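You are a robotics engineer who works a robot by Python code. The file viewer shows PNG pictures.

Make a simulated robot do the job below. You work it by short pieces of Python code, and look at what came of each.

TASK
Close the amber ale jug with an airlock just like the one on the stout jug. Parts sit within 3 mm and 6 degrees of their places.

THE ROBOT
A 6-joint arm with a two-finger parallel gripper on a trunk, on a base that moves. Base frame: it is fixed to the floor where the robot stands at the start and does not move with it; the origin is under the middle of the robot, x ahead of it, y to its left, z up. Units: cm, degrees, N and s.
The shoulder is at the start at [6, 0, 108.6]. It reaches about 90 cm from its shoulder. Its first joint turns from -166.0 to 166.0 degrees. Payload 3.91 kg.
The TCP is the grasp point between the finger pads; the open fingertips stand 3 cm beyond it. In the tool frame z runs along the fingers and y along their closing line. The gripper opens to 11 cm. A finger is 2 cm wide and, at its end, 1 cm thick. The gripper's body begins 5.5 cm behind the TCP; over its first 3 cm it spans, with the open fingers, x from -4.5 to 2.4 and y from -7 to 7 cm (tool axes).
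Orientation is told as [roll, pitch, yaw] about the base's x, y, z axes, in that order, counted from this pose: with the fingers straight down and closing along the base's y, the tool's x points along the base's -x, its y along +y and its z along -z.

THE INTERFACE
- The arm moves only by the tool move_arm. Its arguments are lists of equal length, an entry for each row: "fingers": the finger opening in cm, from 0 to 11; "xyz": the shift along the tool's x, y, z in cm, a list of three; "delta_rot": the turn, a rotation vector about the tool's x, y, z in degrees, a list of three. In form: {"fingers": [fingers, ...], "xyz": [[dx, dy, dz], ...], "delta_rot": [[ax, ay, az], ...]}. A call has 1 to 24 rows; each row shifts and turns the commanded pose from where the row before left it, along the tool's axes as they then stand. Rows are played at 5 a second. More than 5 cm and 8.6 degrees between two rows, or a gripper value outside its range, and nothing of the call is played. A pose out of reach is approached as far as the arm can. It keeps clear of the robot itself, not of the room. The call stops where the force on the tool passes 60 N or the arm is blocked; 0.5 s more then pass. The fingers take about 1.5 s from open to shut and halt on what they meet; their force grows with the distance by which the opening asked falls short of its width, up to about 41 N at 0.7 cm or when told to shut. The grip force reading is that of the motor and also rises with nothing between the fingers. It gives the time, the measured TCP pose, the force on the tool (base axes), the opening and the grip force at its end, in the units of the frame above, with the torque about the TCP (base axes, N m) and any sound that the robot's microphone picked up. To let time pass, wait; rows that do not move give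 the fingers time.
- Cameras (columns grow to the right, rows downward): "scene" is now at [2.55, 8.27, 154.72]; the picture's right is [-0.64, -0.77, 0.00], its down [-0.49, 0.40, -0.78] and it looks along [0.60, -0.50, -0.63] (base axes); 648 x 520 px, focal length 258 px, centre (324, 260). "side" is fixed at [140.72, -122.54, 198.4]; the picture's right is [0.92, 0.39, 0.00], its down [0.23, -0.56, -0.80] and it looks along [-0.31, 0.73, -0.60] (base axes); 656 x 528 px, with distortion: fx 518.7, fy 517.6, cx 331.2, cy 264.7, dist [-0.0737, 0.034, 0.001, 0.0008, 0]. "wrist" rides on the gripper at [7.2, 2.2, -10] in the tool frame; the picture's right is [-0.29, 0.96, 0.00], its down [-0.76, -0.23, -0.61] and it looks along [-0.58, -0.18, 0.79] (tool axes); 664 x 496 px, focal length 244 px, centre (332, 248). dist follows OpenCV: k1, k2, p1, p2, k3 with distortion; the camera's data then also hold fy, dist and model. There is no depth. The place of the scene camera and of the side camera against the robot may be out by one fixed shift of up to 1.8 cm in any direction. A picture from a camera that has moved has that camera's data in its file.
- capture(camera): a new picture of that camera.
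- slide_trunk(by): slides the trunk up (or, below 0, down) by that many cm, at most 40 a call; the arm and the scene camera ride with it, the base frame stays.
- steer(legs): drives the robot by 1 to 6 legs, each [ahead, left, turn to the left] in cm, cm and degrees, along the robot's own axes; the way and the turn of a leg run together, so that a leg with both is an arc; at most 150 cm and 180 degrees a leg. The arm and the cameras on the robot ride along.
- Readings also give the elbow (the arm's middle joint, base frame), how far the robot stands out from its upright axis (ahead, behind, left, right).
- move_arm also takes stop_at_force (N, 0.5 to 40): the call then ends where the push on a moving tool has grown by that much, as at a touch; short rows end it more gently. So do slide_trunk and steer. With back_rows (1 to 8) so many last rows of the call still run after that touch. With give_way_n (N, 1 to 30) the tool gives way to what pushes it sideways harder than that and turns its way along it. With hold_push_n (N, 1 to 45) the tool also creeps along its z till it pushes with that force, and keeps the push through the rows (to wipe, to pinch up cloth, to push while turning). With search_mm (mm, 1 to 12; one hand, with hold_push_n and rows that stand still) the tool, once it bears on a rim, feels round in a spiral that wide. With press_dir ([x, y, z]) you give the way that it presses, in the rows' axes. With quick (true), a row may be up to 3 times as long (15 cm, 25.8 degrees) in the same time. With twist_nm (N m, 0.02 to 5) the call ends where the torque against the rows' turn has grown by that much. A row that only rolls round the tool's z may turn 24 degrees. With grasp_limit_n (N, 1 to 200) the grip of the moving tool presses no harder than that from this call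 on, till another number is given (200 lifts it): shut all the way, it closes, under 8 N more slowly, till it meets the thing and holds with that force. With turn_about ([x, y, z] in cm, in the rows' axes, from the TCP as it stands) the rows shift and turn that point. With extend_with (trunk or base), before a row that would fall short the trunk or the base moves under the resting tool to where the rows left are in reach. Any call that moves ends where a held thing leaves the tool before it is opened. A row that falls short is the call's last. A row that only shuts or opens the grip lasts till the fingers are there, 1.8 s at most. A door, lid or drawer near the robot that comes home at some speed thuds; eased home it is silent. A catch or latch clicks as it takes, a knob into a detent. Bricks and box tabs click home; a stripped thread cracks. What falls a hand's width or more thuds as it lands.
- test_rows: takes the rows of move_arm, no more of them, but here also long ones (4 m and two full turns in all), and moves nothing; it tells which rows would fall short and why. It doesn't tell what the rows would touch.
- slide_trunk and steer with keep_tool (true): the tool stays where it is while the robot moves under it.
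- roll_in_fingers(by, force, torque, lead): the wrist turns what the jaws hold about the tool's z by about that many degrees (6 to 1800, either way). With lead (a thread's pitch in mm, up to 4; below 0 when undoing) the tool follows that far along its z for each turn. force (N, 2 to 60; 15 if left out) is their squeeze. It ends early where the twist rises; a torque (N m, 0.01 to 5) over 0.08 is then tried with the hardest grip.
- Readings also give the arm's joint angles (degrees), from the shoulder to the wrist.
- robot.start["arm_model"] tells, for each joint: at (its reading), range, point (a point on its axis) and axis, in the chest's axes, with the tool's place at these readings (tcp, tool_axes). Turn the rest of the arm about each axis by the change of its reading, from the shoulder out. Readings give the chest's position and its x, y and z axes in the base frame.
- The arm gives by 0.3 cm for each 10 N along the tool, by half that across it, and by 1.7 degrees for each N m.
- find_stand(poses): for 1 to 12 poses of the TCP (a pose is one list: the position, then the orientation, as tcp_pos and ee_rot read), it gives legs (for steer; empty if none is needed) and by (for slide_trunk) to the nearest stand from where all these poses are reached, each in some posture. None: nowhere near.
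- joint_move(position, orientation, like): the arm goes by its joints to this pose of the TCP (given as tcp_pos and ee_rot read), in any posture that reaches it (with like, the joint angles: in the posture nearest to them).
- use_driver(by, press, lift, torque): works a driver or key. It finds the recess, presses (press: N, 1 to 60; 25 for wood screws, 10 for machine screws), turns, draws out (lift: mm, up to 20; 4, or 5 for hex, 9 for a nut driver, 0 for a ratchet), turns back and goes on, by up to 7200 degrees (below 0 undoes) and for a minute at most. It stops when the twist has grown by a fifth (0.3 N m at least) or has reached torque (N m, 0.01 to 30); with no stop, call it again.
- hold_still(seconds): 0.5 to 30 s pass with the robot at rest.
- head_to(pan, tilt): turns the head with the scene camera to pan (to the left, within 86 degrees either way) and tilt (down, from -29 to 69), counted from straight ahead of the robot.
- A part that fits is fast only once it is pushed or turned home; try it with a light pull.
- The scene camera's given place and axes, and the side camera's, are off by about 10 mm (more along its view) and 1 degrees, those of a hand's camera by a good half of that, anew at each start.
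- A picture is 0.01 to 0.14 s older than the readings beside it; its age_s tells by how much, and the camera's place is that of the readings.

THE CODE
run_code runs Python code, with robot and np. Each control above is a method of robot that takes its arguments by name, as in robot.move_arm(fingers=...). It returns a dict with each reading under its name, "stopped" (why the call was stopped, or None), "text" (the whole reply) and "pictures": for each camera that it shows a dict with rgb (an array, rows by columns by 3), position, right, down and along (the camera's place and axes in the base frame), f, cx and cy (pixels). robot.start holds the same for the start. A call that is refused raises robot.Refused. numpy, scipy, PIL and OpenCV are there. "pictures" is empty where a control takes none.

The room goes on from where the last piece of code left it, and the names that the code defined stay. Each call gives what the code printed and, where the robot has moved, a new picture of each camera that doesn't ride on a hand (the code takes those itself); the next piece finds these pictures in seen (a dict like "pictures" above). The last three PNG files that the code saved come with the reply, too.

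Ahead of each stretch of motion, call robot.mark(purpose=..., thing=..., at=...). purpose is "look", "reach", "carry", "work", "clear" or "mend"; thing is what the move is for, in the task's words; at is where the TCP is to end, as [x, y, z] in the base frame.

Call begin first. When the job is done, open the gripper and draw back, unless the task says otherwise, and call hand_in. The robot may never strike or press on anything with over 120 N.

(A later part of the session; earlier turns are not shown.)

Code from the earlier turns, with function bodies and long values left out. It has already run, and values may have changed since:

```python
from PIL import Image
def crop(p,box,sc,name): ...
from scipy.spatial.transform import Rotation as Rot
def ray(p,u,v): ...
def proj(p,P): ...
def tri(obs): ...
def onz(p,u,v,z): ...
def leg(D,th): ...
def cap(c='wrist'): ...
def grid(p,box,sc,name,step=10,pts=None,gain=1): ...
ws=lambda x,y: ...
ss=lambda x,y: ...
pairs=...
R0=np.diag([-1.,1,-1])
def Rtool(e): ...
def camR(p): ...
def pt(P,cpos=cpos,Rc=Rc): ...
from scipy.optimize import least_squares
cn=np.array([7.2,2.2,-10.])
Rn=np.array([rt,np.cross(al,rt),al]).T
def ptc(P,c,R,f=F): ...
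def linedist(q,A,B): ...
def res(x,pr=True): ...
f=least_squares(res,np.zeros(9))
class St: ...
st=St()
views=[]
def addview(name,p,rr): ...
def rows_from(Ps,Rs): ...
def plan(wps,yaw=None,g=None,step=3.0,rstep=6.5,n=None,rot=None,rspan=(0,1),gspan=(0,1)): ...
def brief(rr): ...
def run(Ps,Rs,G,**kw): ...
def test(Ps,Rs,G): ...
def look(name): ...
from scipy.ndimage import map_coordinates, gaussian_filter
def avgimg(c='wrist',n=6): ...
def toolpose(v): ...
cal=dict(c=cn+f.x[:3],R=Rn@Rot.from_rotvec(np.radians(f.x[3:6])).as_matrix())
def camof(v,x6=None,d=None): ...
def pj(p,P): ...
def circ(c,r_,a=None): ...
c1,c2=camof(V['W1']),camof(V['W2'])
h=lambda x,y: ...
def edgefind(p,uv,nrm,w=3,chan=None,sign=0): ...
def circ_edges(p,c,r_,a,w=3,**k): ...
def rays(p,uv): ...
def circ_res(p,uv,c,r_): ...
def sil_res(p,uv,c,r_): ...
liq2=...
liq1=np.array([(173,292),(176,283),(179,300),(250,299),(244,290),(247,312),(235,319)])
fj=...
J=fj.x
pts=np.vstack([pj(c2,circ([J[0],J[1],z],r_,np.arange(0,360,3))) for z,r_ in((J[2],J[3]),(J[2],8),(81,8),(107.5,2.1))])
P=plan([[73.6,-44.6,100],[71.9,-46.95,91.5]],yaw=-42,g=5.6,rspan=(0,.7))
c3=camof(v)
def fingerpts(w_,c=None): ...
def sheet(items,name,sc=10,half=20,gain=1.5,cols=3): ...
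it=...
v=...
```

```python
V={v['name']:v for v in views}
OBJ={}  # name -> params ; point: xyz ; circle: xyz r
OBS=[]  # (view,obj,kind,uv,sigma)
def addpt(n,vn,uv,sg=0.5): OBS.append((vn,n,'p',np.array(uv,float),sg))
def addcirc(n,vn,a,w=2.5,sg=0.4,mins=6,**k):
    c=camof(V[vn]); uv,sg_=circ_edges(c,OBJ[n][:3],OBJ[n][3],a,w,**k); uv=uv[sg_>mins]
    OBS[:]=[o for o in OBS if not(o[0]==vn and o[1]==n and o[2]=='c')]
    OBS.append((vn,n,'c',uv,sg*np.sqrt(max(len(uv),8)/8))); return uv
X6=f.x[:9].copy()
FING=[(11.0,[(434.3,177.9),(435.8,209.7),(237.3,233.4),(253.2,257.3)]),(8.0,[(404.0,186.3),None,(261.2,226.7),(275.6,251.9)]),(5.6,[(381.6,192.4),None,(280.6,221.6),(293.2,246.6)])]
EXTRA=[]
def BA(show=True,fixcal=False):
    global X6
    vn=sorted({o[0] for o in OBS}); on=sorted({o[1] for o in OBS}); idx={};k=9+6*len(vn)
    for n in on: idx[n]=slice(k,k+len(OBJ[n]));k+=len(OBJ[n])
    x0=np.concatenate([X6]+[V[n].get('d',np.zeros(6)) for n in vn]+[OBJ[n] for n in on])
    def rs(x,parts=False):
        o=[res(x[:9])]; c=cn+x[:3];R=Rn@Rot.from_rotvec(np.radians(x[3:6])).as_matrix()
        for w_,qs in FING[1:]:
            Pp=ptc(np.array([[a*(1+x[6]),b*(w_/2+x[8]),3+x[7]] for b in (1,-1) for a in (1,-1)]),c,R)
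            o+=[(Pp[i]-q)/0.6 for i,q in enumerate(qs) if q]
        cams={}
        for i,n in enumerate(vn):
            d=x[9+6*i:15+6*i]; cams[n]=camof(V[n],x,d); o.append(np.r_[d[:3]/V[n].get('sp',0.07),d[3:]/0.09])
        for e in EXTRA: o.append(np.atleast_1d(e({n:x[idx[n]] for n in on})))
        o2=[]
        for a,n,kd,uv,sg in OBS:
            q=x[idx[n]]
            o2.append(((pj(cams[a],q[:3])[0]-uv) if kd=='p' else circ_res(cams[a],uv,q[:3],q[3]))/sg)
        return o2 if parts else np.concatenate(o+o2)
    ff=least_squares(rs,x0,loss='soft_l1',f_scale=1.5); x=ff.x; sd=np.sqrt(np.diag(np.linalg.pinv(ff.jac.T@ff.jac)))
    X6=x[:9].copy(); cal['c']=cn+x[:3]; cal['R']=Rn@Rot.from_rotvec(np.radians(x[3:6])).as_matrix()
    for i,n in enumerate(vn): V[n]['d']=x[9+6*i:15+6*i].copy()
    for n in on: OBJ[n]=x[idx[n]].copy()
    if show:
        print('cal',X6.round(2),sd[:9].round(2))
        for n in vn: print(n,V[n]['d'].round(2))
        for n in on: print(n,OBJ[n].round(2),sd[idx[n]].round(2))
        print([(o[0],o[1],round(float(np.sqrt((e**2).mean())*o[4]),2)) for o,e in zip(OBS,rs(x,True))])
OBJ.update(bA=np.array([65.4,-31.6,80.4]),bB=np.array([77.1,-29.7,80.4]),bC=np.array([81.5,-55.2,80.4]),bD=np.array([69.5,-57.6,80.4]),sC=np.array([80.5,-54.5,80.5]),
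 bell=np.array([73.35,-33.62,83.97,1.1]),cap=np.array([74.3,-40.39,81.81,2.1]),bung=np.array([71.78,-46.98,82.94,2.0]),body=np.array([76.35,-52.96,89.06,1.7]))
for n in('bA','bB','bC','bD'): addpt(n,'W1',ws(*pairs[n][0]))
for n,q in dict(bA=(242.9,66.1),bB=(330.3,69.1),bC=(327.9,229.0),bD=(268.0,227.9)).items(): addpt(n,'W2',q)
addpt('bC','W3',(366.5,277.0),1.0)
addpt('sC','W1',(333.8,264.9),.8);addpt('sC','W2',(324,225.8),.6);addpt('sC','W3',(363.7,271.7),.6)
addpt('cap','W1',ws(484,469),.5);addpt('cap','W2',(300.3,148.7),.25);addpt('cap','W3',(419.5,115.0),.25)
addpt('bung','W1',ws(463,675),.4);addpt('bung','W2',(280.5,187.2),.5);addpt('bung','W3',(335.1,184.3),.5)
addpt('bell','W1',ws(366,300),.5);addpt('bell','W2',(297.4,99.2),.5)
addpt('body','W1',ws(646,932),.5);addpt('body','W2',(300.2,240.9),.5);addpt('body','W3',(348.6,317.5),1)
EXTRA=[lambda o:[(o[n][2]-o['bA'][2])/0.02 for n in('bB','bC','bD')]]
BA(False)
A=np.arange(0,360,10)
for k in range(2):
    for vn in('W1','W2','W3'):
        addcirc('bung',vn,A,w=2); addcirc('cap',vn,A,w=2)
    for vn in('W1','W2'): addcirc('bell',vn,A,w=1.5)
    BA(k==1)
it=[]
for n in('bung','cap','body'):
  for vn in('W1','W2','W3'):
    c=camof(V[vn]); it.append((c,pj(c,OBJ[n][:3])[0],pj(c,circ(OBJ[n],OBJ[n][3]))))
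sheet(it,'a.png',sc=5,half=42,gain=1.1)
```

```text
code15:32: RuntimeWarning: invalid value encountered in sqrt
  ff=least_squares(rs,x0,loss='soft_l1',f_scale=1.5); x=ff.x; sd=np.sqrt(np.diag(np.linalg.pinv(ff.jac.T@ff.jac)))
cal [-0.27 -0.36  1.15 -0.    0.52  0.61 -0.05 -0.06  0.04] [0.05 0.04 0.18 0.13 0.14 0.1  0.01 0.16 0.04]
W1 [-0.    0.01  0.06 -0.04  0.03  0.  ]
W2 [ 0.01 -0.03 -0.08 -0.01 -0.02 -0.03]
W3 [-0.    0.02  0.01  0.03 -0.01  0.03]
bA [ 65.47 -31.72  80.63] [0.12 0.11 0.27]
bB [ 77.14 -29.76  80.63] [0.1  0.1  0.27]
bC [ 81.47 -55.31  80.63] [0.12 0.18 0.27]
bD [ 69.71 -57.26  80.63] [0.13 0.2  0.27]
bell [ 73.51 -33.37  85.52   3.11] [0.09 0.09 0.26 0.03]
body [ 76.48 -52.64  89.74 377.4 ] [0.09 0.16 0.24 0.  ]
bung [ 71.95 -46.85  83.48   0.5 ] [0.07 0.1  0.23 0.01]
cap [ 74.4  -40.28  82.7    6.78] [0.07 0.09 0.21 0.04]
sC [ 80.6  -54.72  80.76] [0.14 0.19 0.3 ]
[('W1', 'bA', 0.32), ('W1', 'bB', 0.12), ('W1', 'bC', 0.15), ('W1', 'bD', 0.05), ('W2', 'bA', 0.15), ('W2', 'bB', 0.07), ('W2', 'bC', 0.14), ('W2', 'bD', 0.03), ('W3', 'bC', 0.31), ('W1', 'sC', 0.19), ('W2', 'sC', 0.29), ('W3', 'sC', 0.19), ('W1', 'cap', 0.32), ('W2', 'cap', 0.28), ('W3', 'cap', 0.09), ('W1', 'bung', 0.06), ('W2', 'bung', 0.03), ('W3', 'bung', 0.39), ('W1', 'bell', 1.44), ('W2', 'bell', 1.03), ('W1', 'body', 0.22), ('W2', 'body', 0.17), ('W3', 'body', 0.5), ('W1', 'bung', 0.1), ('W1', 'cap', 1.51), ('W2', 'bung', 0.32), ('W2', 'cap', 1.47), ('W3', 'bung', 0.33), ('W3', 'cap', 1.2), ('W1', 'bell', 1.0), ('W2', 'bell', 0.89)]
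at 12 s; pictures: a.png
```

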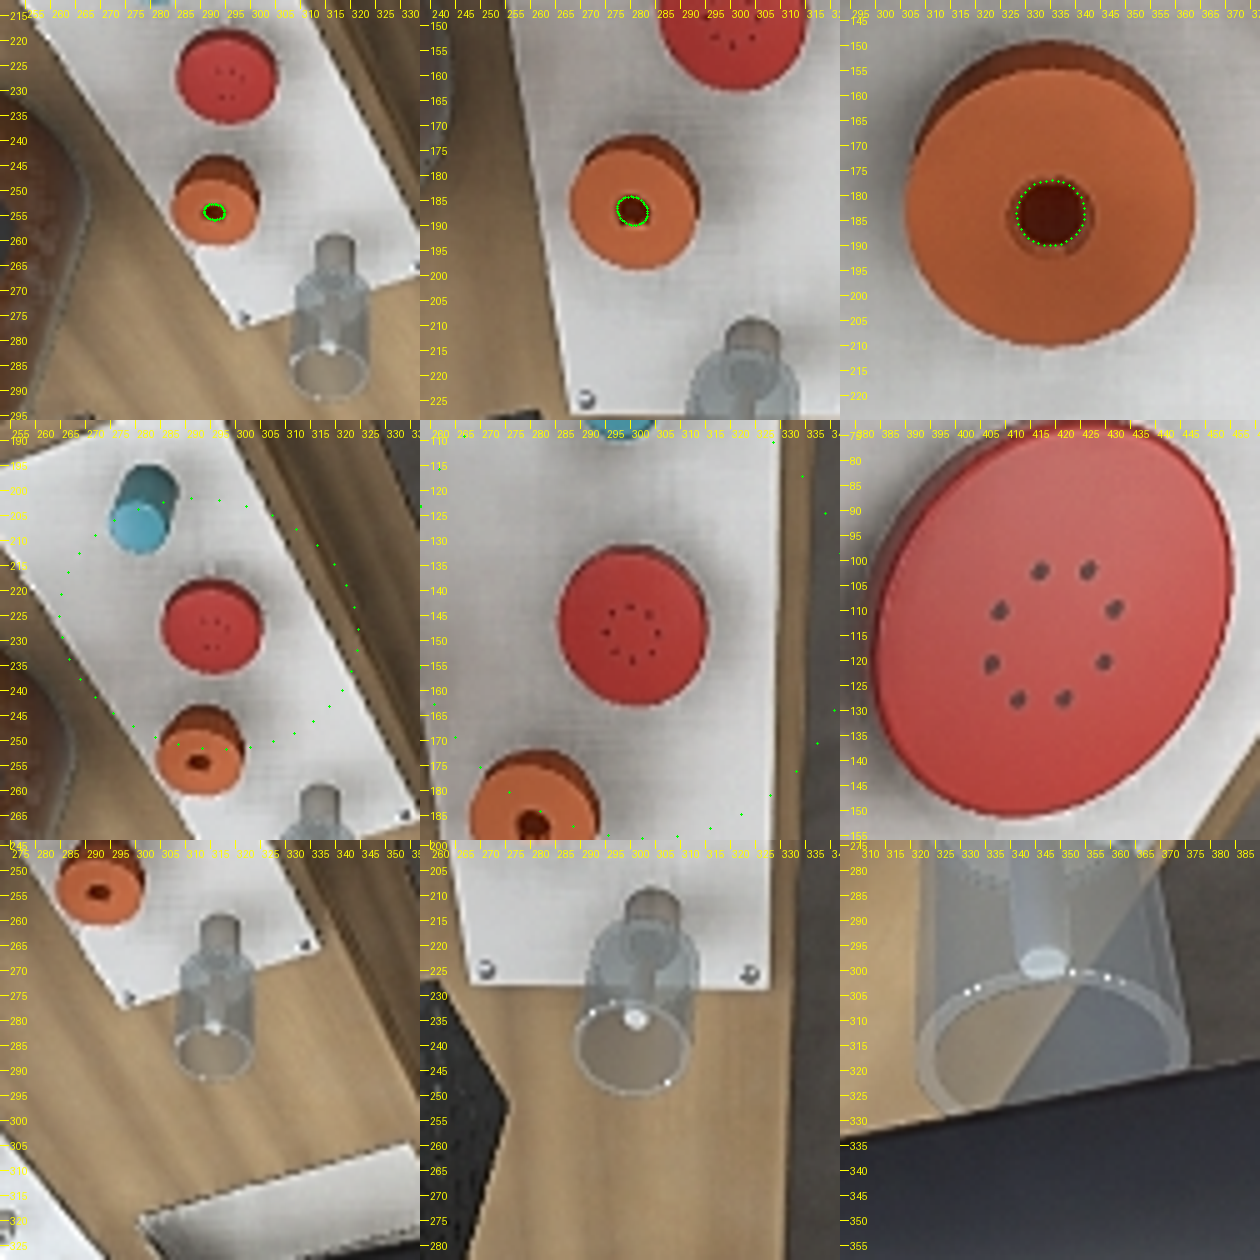

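```python
OBS[:]=[o for o in OBS if o[2]=='p']
RP=dict(bell=1.1,cap=2.1,bung=2.05,body=1.75)
for n in RP: OBJ[n][3]=RP[n]
OBJ['bell'][:3]=[73.4,-33.55,84.2]
EXTRA=[lambda o:[(o[n][2]-o['bA'][2])/0.02 for n in('bB','bC','bD')], lambda o:[(o[n][3]-RP[n])/0.5 for n in RP if n in o]]
BA(False)
for k in range(3):
    for vn in('W1','W2','W3'):
        addcirc('bung',vn,A,w=2); addcirc('cap',vn,A,w=2)
    for vn in('W1','W2'): addcirc('bell',vn,A,w=1.5)
    BA(k==2)
it=[]
for n in('bung','cap','body'):
  for vn in('W1','W2','W3'):
    c=camof(V[vn]); it.append((c,pj(c,OBJ[n][:3])[0],pj(c,circ(OBJ[n],OBJ[n][3]))))
sheet(it,'a.png',sc=5,half=42,gain=1.1)
```

```text
cal [-0.26 -0.39  1.14  0.    0.62  0.61 -0.05 -0.06  0.04] [0.05 0.04 0.18 0.14 0.14 0.1  0.01 0.16 0.04]
W1 [-0.02 -0.01  0.02 -0.01  0.01  0.02]
W2 [ 0.04 -0.01 -0.01 -0.02 -0.04 -0.03]
W3 [-0.02  0.02 -0.01  0.02 -0.01  0.01]
bA [ 65.51 -31.72  80.54] [0.12 0.11 0.27]
bB [ 77.21 -29.75  80.54] [0.1  0.1  0.27]
bC [ 81.57 -55.38  80.54] [0.13 0.18 0.27]
bD [ 69.8  -57.33  80.54] [0.13 0.2  0.27]
bell [ 73.48 -33.74  84.15   1.23] [0.08 0.09 0.25 0.02]
body [ 76.55 -52.76  89.61   1.75] [0.1  0.15 0.24 0.5 ]
bung [ 72.02 -46.96  83.26   2.17] [0.08 0.1  0.23 0.02]
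cap [ 74.53 -40.27  82.3    2.35] [0.08 0.08 0.21 0.02]
sC [ 80.71 -54.84  80.57] [0.15 0.19 0.31]
[('W1', 'bA', 0.45), ('W1', 'bB', 0.19), ('W1', 'bC', 0.21), ('W1', 'bD', 0.05), ('W2', 'bA', 0.21), ('W2', 'bB', 0.1), ('W2', 'bC', 0.24), ('W2', 'bD', 0.03), ('W3', 'bC', 0.48), ('W1', 'sC', 0.22), ('W2', 'sC', 0.23), ('W3', 'sC', 0.16), ('W1', 'cap', 0.6), ('W2', 'cap', 0.83), ('W3', 'cap', 0.17), ('W1', 'bung', 0.1), ('W2', 'bung', 0.07), ('W3', 'bung', 0.16), ('W1', 'bell', 0.14), ('W2', 'bell', 0.29), ('W1', 'body', 0.27), ('W2', 'body', 0.12), ('W3', 'body', 0.52), ('W1', 'bung', 0.94), ('W1', 'cap', 0.68), ('W2', 'bung', 0.77), ('W2', 'cap', 0.35), ('W3', 'bung', 0.46), ('W3', 'cap', 0.53), ('W1', 'bell', 0.36), ('W2', 'bell', 0.45)]
at 12 s; pictures: a.png
```

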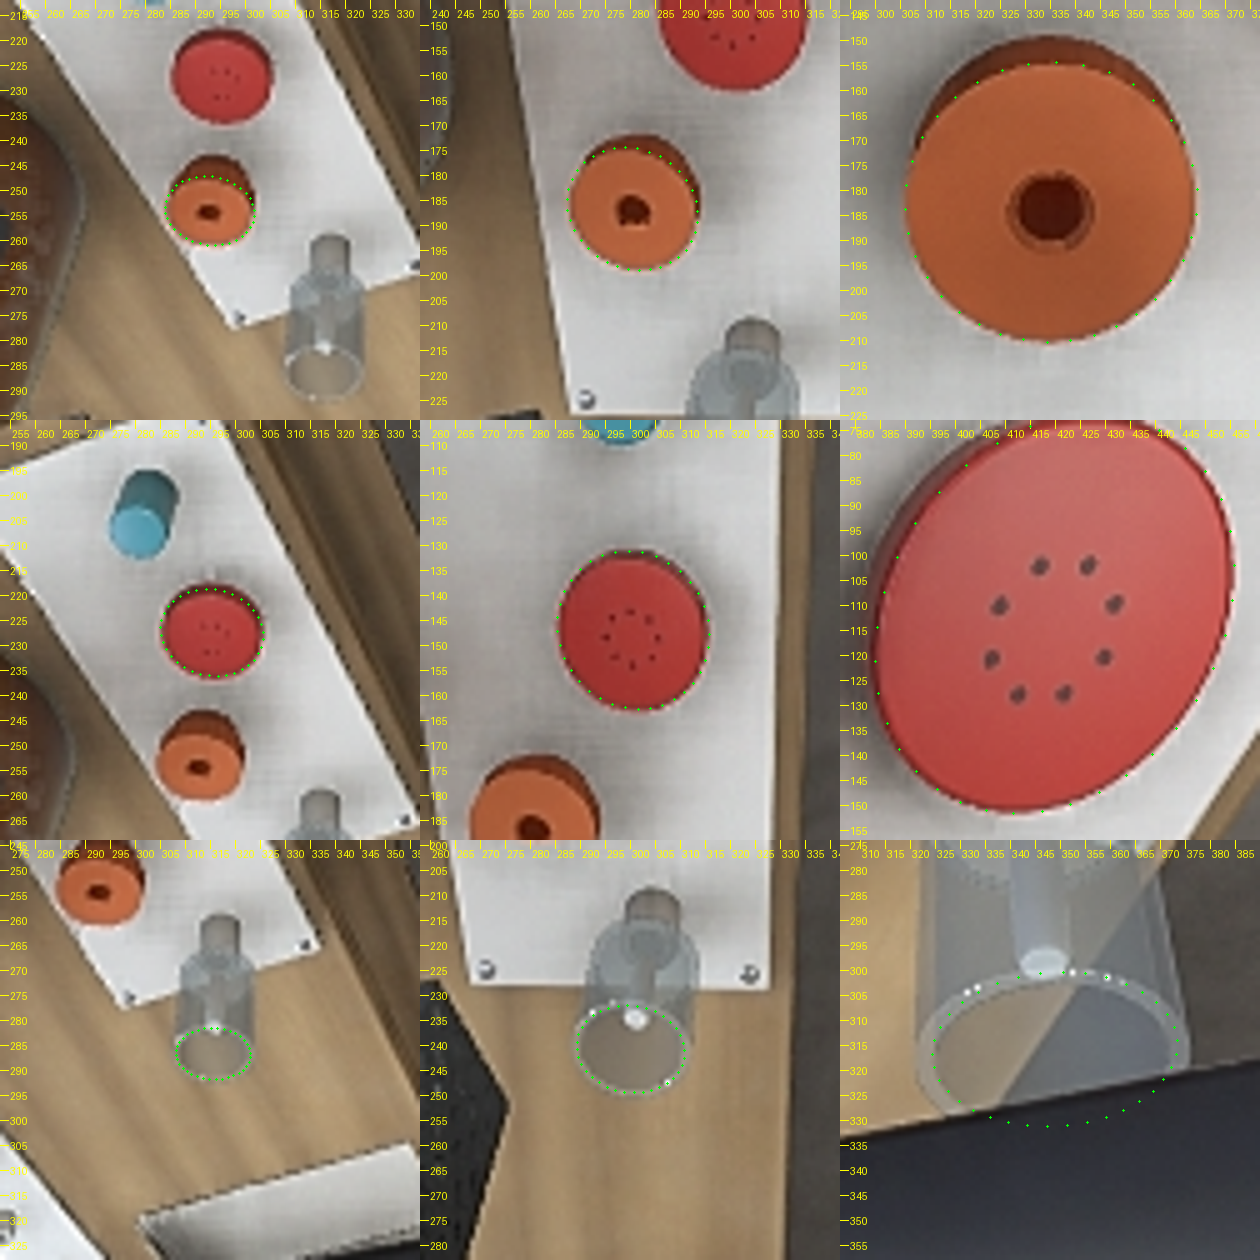

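```python
c3=camof(V['W3']);c2=camof(V['W2']);c1=camof(V['W1'])
B=OBJ['bung']
print('flange bottom',least_squares(lambda z:circ_res(c3,np.array([(335,148.9),(320,153.2),(350,153.0)]),[B[0],B[1],z[0]],2.15),[82.3]).x)
print('plug bottom r at board z',least_squares(lambda z:circ_res(c1,np.array([(293.5,242.8)]),[B[0],B[1],80.54],z[0]),[1.5]).x)
tp,Rp=toolpose(V['W3']); print(tp, Rp.T@(B[:3]-tp))
P=plan([[72.08,-46.9,85.35]],g=5.4,n=7)
r=run(*P)
v=look('W4'); c4=camof(v); crop(v['p'],(0,0,664,496),2,'a.png')
grid(c4,(265,150,405,290),7,'b.png',pts=pj(c4,circ(B,B[3])))
```

```text
flange bottom [81.80434112]
plug bottom r at board z [1.5050356]
[ 71.82121279 -47.06950128  91.69093716] [-0.1199989   0.18224086  8.43093686]
{'stopped': None, 'clock': 13.8, 'tcp_pos': [72.0, -47.01, 85.58], 'ee_rot': [0.0, 0.1, -41.7], 'ft_force': [0.3, 0.4, 0.3], 'moment': [0.01, -0.01, 0.0], 'grip_width': 5.48, 'gripper_force': 0.1, 'joint angles': [-3.2, 53.4, 0.0, 83.6, -0.1, 43.0, -39.5]}
joints allow a turn about the tool's z of: [210.0, -130.0] | trunk travel left (down, up): [-52.6, 6.4] | chest position: [64.32, 6.63, 108.63]
cmd [ 72.08 -46.9   85.35] meas-cmd [-0.08 -0.11  0.23]
W4 cam in tool [ 7.17  2.39 -9.87]
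at 14 s; pictures: scene, side, a.png, b.png
```

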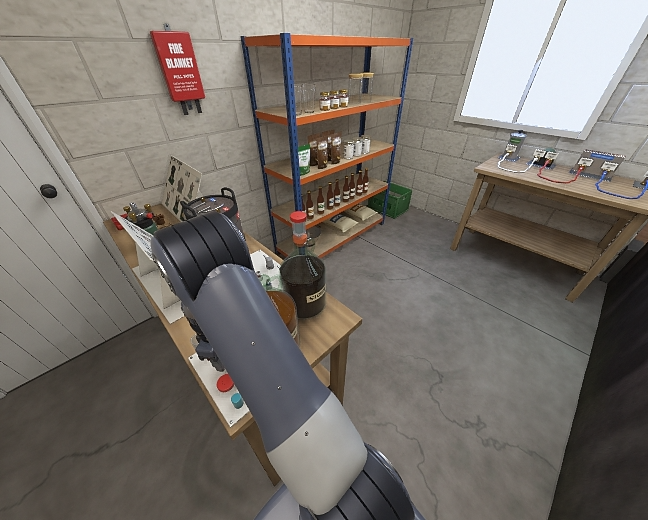

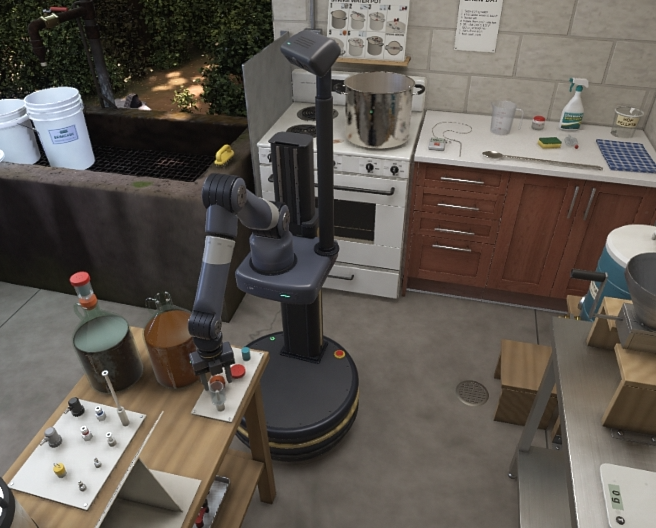

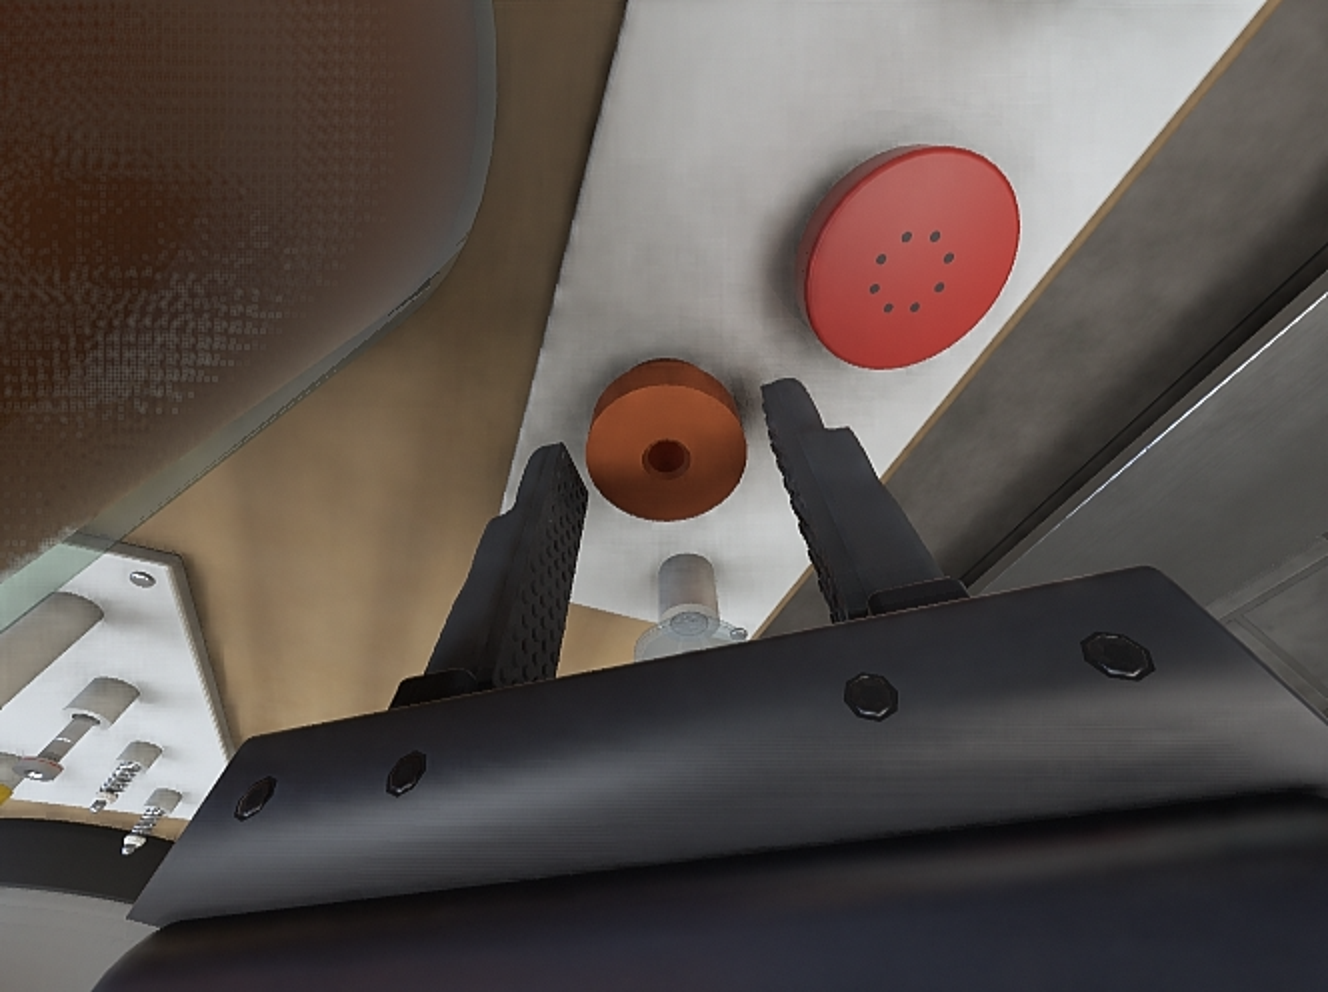

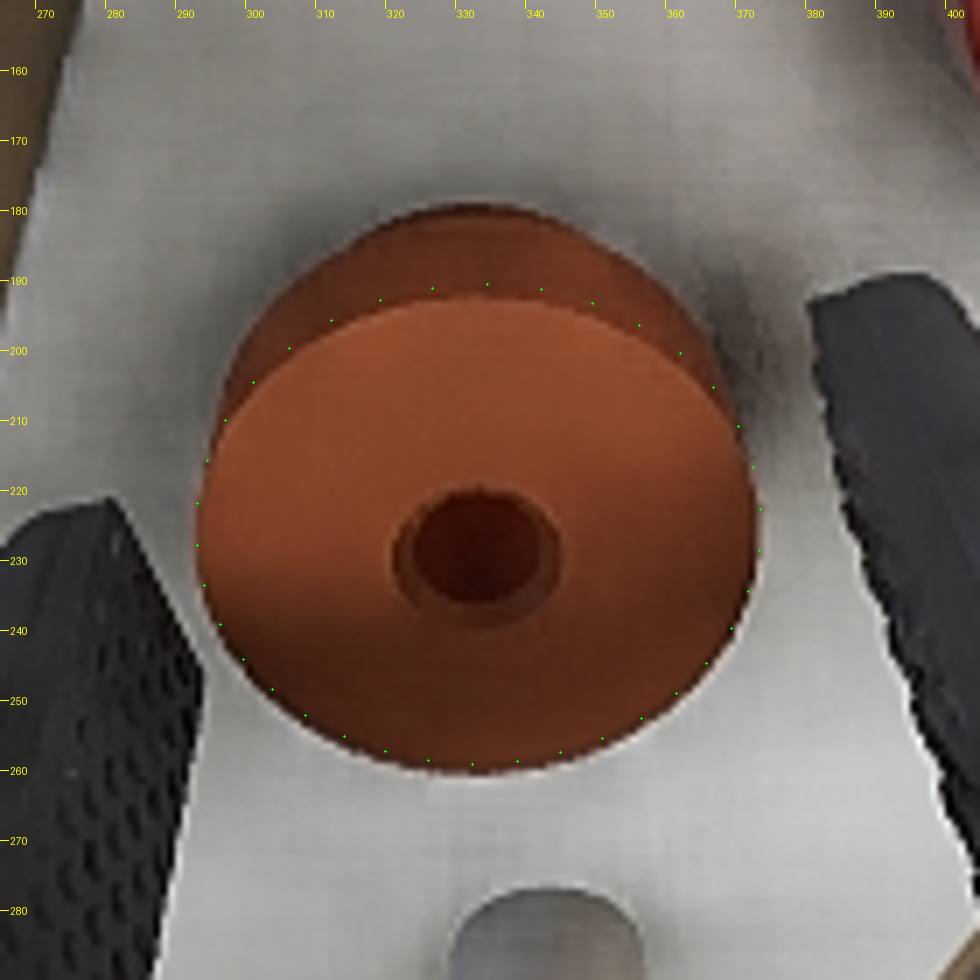

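```python
V['W4']=views[-1]
addpt('cap','W4',(456.1,137.4),0.5); addpt('bung','W4',(333.1,229.6),.6); addpt('sC','W4',(369.5,316.5),1.0)
# exact dots centre for the cap
def dots(c,z,r_=0.75):
    img=c['rgb'][...,0].astype(float); q=pj(c,OBJ['cap'][:3])[0]; from scipy.ndimage import label,center_of_mass,median_filter
    u0,v0=int(q[0])-32,int(q[1])-32; sub=img[v0:v0+64,u0:u0+64]; d=median_filter(sub,11)-sub; L_,n=label(d>25)
    cs=np.array(center_of_mass(d,L_,range(1,n+1)))[:,::-1]+[u0+.5,v0+.5]; X=np.array([onz(c,*k,z) for k in cs]); m=np.linalg.norm(X[:,:2]-OBJ['cap'][:2],axis=1)<1.1
    return m.sum(),pj(c,X[m].mean(0))[0]
for vn in('W3','W4'):
    n,q=dots(camof(V[vn]),82.3); print(n,q)
    if n==8: OBS[:]=[o for o in OBS if o[:3]!=(vn,'cap','p')]; addpt('cap',vn,q,.25)
OBS[:]=[o for o in OBS if not(o[1]=='cap' and o[2]=='c') and not(o[1]=='bung' and o[2]=='c' and o[0] in('W1','W2'))]
RP['cap']=2.35
for k in range(3):
    addcirc('bung','W4',A,w=3); addcirc('bung','W3',A,w=2); BA(k==2)
def tooltrue(v):
    t,R=toolpose(v); d=v.get('d',np.zeros(6)); return t+d[:3],Rot.from_rotvec(np.radians(d[3:])).as_matrix()@R
tp,Rp=tooltrue(V['W4']); B=OBJ['bung']; print(tp,'bung in tool',Rp.T@(B[:3]-tp))
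c4=camof(V['W4'])
print('flange bottom',least_squares(lambda z:circ_res(c4,np.array([(333,182.8),(310,188.5),(355,187.8)]),[B[0],B[1],z[0]],B[3]),[82.3],loss='soft_l1').x)
print('plug bottom r',least_squares(lambda z:circ_res(c4,np.array([(333,179)]),[B[0],B[1],OBJ['bA'][2]],z[0]),[1.5]).x)
```

```text
8 [419.53266465 115.44800101]
8 [455.49493907 136.86035617]
cal [-0.27 -0.33  1.17 -0.07  0.39  0.61 -0.05 -0.06  0.04] [0.05 0.04 0.18 0.13 0.13 0.1  0.01 0.16 0.04]
W1 [-0.01 -0.01  0.04 -0.05  0.02  0.01]
W2 [ 0.01 -0.   -0.02 -0.   -0.01 -0.01]
W3 [-0.    0.02 -0.04  0.01  0.    0.02]
W4 [ 0.   -0.    0.02 -0.01 -0.01 -0.02]
bA [ 65.43 -31.72  80.74] [0.11 0.1  0.27]
bB [ 77.09 -29.78  80.74] [0.09 0.09 0.27]
bC [ 81.38 -55.28  80.74] [0.12 0.17 0.27]
bD [ 69.64 -57.26  80.74] [0.13 0.19 0.27]
bell [ 73.37 -33.74  84.3    1.23] [0.07 0.08 0.26 0.02]
body [ 76.42 -52.63  89.77   1.75] [0.09 0.14 0.23 0.5 ]
bung [ 71.92 -46.82  83.7    2.09] [0.06 0.09 0.22 0.02]
cap [ 74.38 -40.33  82.77   2.35] [0.07 0.07 0.21 0.5 ]
sC [ 80.54 -54.72  80.77] [0.13 0.16 0.26]
[('W1', 'bA', 0.31), ('W1', 'bB', 0.08), ('W1', 'bC', 0.16), ('W1', 'bD', 0.09), ('W2', 'bA', 0.15), ('W2', 'bB', 0.05), ('W2', 'bC', 0.23), ('W2', 'bD', 0.06), ('W3', 'bC', 0.34), ('W1', 'sC', 0.18), ('W2', 'sC', 0.08), ('W3', 'sC', 0.2), ('W1', 'cap', 0.15), ('W2', 'cap', 0.07), ('W1', 'bung', 0.23), ('W2', 'bung', 0.15), ('W3', 'bung', 0.18), ('W1', 'bell', 0.09), ('W2', 'bell', 0.27), ('W1', 'body', 0.08), ('W2', 'body', 0.04), ('W3', 'body', 0.05), ('W1', 'bell', 0.36), ('W2', 'bell', 0.44), ('W4', 'bung', 0.23), ('W4', 'sC', 0.32), ('W3', 'cap', 0.03), ('W4', 'cap', 0.04), ('W4', 'bung', 0.13), ('W3', 'bung', 0.47)]
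[ 72.07165591 -46.95668471  85.52829111] bung in tool [ 2.00076177e-01 -1.15239865e-03  1.82885244e+00]
flange bottom [82.47229653]
plug bottom r [1.57205322]
at 14 s; pictures: none, as the robot has not moved
```

```python
P=plan([st.p+st.R@np.array([0.18,0,-0.1])],n=2,g=4.9)
Ps=list(P[0])+[P[0][-1]]; Rs=P[1]+[P[1][-1]]; G=[5.1,4.8,3.0]
r=run(Ps,Rs,G)
v=look('W5'); c5=camof(v); grid(c5,(265,150,405,290),7,'b.png',pts=pj(c5,circ(B,B[3])),gain=1.4)
```

```text
{'stopped': None, 'clock': 14.6, 'tcp_pos': [71.91, -46.84, 85.44], 'ee_rot': [-0.1, 0.4, -41.7], 'ft_force': [0.9, 0.9, -0.2], 'moment': [0.02, 0.01, -0.04], 'grip_width': 4.0, 'gripper_force': 41.4, 'joint angles': [-3.0, 53.2, 0.0, 83.9, -0.2, 43.0, -39.7]}
joints allow a turn about the tool's z of: [210.0, -130.0] | trunk travel left (down, up): [-52.6, 6.4] | chest position: [64.31, 6.63, 108.63]
cmd [ 71.95 -46.78  85.45] meas-cmd [-0.04 -0.06 -0.01]
W5 cam in tool [  7.18   2.18 -10.05]
at 15 s; pictures: scene, side, b.png
```

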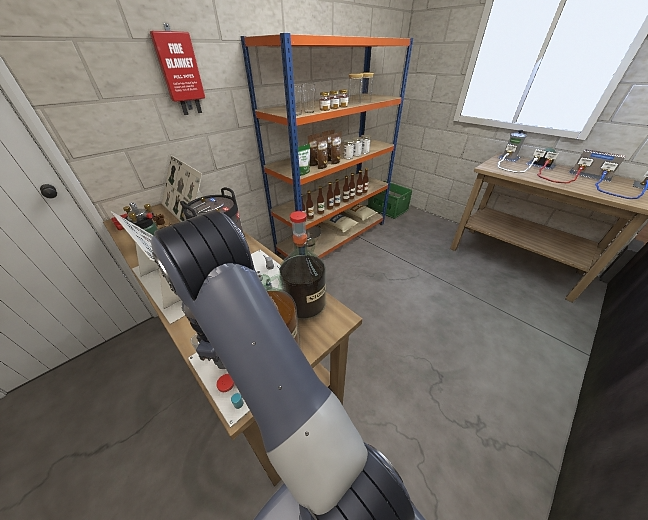

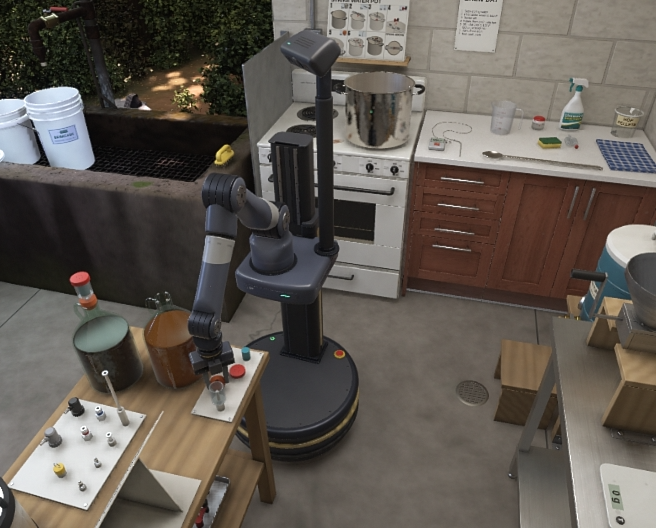

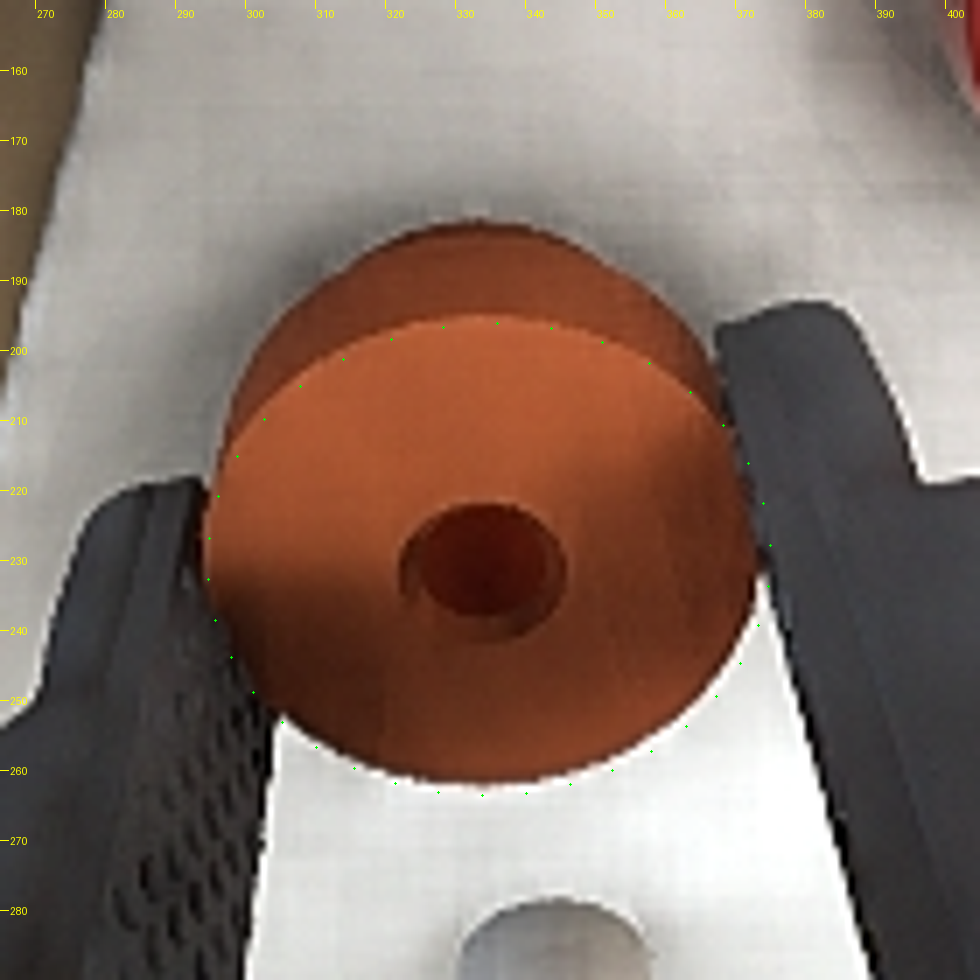

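```python
robot.mark(purpose='carry',thing='bung to the amber ale jug',at=[56.7,-45.2,111])
P=plan([[71.95,-46.8,92],[71.6,-46.8,103],[68.5,-46.7,114],[62,-46.4,118.5]])
test(*P)
r=run(*P)
v=look('W6'); c6=camof(v); crop(v['p'],(0,0,664,496),2,'a.png')
```

```text
every row is in reach
{'stopped': None, 'clock': 18.6, 'tcp_pos': [61.76, -46.43, 118.61], 'ee_rot': [-0.1, 0.3, -41.7], 'ft_force': [0.0, 0.2, -0.9], 'moment': [0.01, 0.03, 0.02], 'grip_width': 4.0, 'gripper_force': 40.7, 'joint angles': [9.0, 26.7, 0.0, 63.7, -0.1, 89.7, -51.8]}
joints allow a turn about the tool's z of: [220.0, -120.0] | trunk travel left (down, up): [-52.6, 6.4] | chest position: [64.29, 6.66, 108.63]
cmd [ 62.  -46.4 118.5] meas-cmd [-0.24 -0.03  0.11]
W6 cam in tool [ 7.09  2.26 -9.97]
at 19 s; pictures: scene, side, a.png
```

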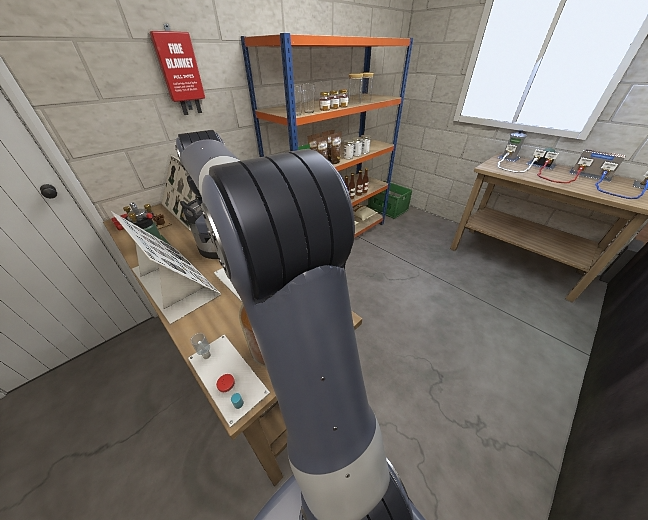

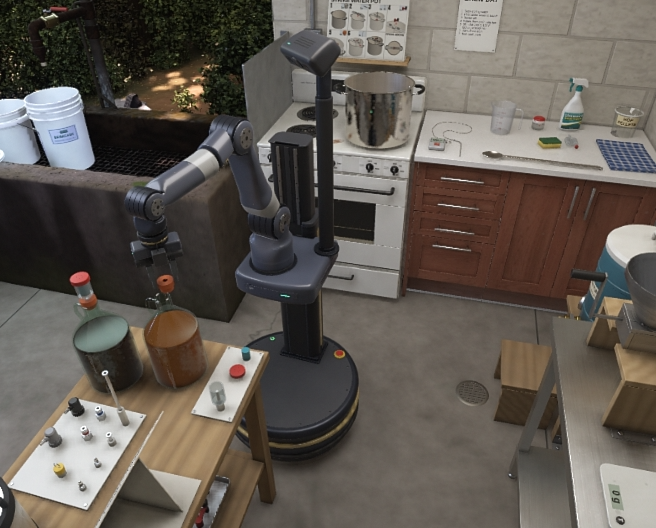

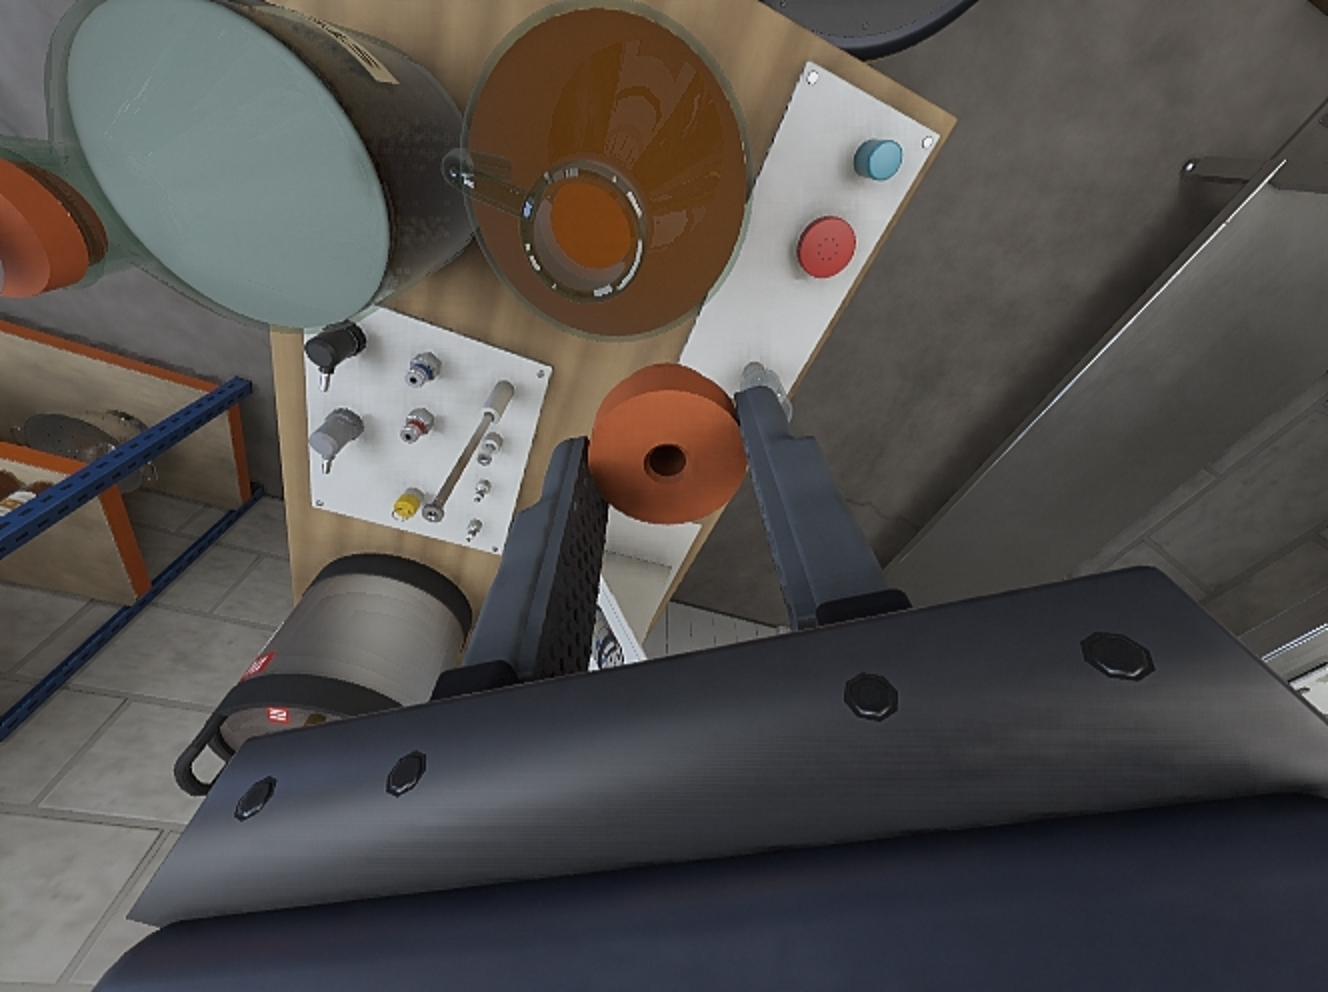

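```python
V['W6']=views[-1]; V['W6']['p']['rgb']=avgimg()['rgb']; c6=camof(V['W6'])
grid(c6,(245,65,340,165),10,'a.png',gain=1.6)
grid(c6,(395,20,485,145),8,'b.png')
print({n:pj(c6,OBJ[n][:3])[0].round(1) for n in OBJ})
grid(c6,(0,50,90,170),8,'c.png',gain=1.3)
```

```text
{'bA': array([404.8,  30.8]), 'bB': array([470.4,  68.6]), 'bC': array([387.6, 207.9]), 'bD': array([336.1, 188.7]), 'sC': array([386.2, 204. ]), 'bell': array([442.7,  81.5]), 'cap': array([413.9, 125.5]), 'bung': array([379.2, 153.7]), 'body': array([384.9, 207.7])}
at 19 s; pictures: a.png, b.png, c.png
```

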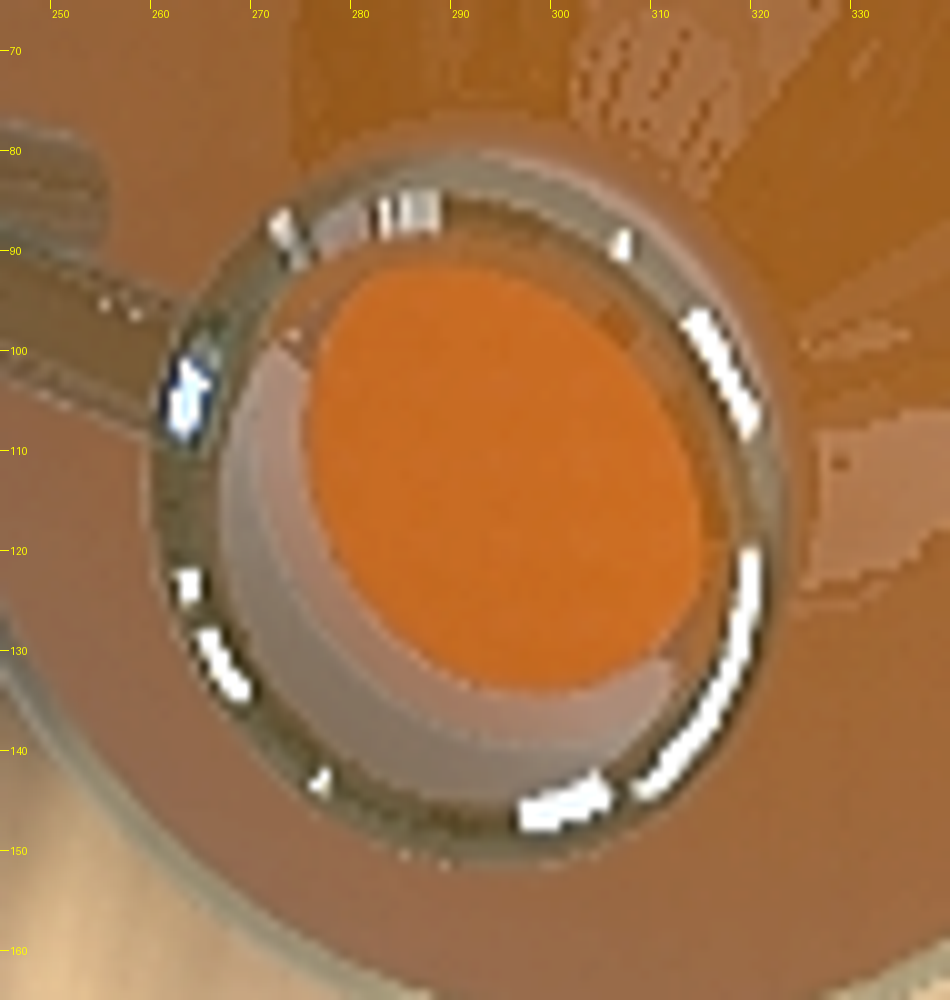

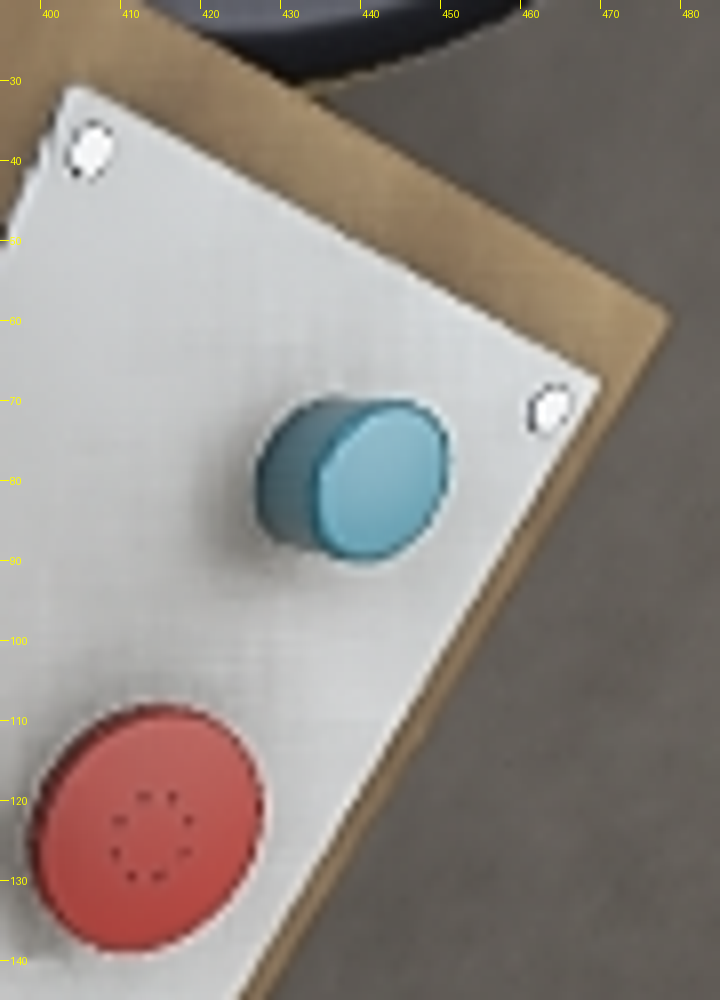

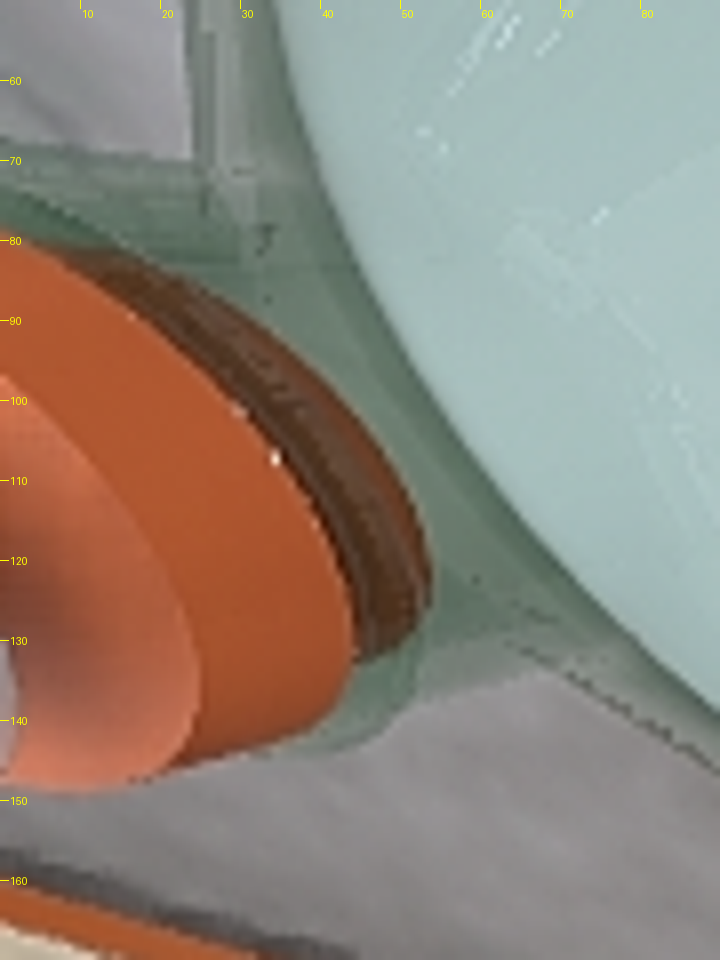

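```python
addpt('bA','W6',(403.7,30.3),.7);addpt('bB','W6',(470.2,67.4));addpt('cap','W6',(413.95,124.65),.3);addpt('bell','W6',(442.7,80.1),.6)
OBJ['liq']=np.array([56.6,-45.3,96,7.8]); RP['liq']=7.8
OBS.append(('W2','liq','c',liq2,3.0))
liq6=np.array([(468,150),(500,55),(600,8),(700,70),(747,190),(715,295),(625,333),(510,270)])/2
OBS.append(('W6','liq','c',liq6,2.0))
BA(False)
for k in range(2):
    addcirc('liq','W6',np.arange(0,360,6),w=2.5,sg=.4,mins=3); addcirc('liq','W2',np.arange(0,360,6),w=2.5,sg=1.0); BA(k==1)
c6=camof(V['W6']);c2=camof(V['W2'])
outer=np.array([(260,113),(262,128),(270,141),(280,148.3),(295,151.6),(310,147.5),(319,137),(322,124)])
inner=np.array([(267,117),(269.5,128),(277,139),(290,145),(270,99.5),(290,87.5),(305,92),(316.5,108),(318,118)])
for z in(107.5,108,108.5):
    for pts in(outer,inner):
        g=least_squares(lambda x:circ_res(c6,pts,[x[0],x[1],z],x[2]),[56.7,-45.2,2]); print(z,g.x.round(2),np.abs(g.fun).max().round(1))
L=OBJ['liq']
grid(c6,(220,0,390,180),6,'a.png',gain=1.4,pts=np.vstack([pj(c6,circ(L,L[3],np.arange(0,360,3)))]+[pj(c6,circ([L[0],L[1],108],r_)) for r_ in(1.7,2.15)]))
grid(c2,(0,190,130,310),8,'c.png',gain=1.7,pts=np.vstack([pj(c2,circ([L[0],L[1],108],r_,np.arange(0,360,4))) for r_ in(1.7,2.15)]))
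```

```text
cal [-0.26 -0.31  1.18 -0.15  0.34  0.65 -0.05 -0.06  0.04] [0.05 0.03 0.18 0.11 0.12 0.1  0.01 0.16 0.04]
W1 [-0.   -0.    0.03 -0.03  0.01  0.02]
W2 [-0.    0.03 -0.01 -0.02  0.01 -0.03]
W3 [-0.02  0.03 -0.04  0.01  0.01  0.01]
W4 [-0.01 -0.01  0.03 -0.01 -0.01 -0.02]
W6 [ 0.04 -0.04 -0.   -0.01 -0.04  0.  ]
bA [ 65.38 -31.77  80.67] [0.09 0.09 0.22]
bB [ 77.07 -29.8   80.67] [0.08 0.09 0.22]
bC [ 81.36 -55.36  80.67] [0.11 0.14 0.23]
bD [ 69.56 -57.34  80.67] [0.12 0.16 0.23]
bell [ 73.35 -33.74  84.31   1.23] [0.07 0.07 0.22 0.02]
body [ 76.38 -52.62  89.8    1.75] [0.08 0.14 0.22 0.5 ]
bung [ 71.9  -46.81  83.74   2.09] [0.06 0.08 0.22 0.02]
cap [ 74.36 -40.34  82.8    2.35] [0.06 0.07 0.2  0.5 ]
liq [ 57.37 -44.7   97.02   7.37] [0.07 0.08 0.21 0.04]
sC [ 80.5  -54.71  80.82] [0.13 0.16 0.26]
[('W1', 'bA', 0.25), ('W1', 'bB', 0.13), ('W1', 'bC', 0.19), ('W1', 'bD', 0.1), ('W2', 'bA', 0.42), ('W2', 'bB', 0.04), ('W2', 'bC', 0.18), ('W2', 'bD', 0.07), ('W3', 'bC', 0.1), ('W1', 'sC', 0.15), ('W2', 'sC', 0.03), ('W3', 'sC', 0.18), ('W1', 'cap', 0.16), ('W2', 'cap', 0.06), ('W1', 'bung', 0.22), ('W2', 'bung', 0.14), ('W3', 'bung', 0.18), ('W1', 'bell', 0.1), ('W2', 'bell', 0.26), ('W1', 'body', 0.06), ('W2', 'body', 0.1), ('W3', 'body', 0.09), ('W1', 'bell', 0.36), ('W2', 'bell', 0.44), ('W4', 'bung', 0.24), ('W4', 'sC', 0.35), ('W3', 'cap', 0.03), ('W4', 'cap', 0.03), ('W4', 'bung', 0.13), ('W3', 'bung', 0.47), ('W6', 'bA', 0.48), ('W6', 'bB', 0.03), ('W6', 'cap', 0.04), ('W6', 'bell', 0.15), ('W6', 'liq', 0.96), ('W2', 'liq', 1.12)]
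107.5 [ 57.36 -44.83   2.27] 0.5
107.5 [ 57.39 -44.68   1.89] 0.6
108 [ 57.38 -44.72   2.22] 0.5
108 [ 57.4  -44.58   1.84] 0.6
108.5 [ 57.39 -44.61   2.16] 0.5
108.5 [ 57.42 -44.47   1.79] 0.6
at 19 s; pictures: a.png, c.png
```

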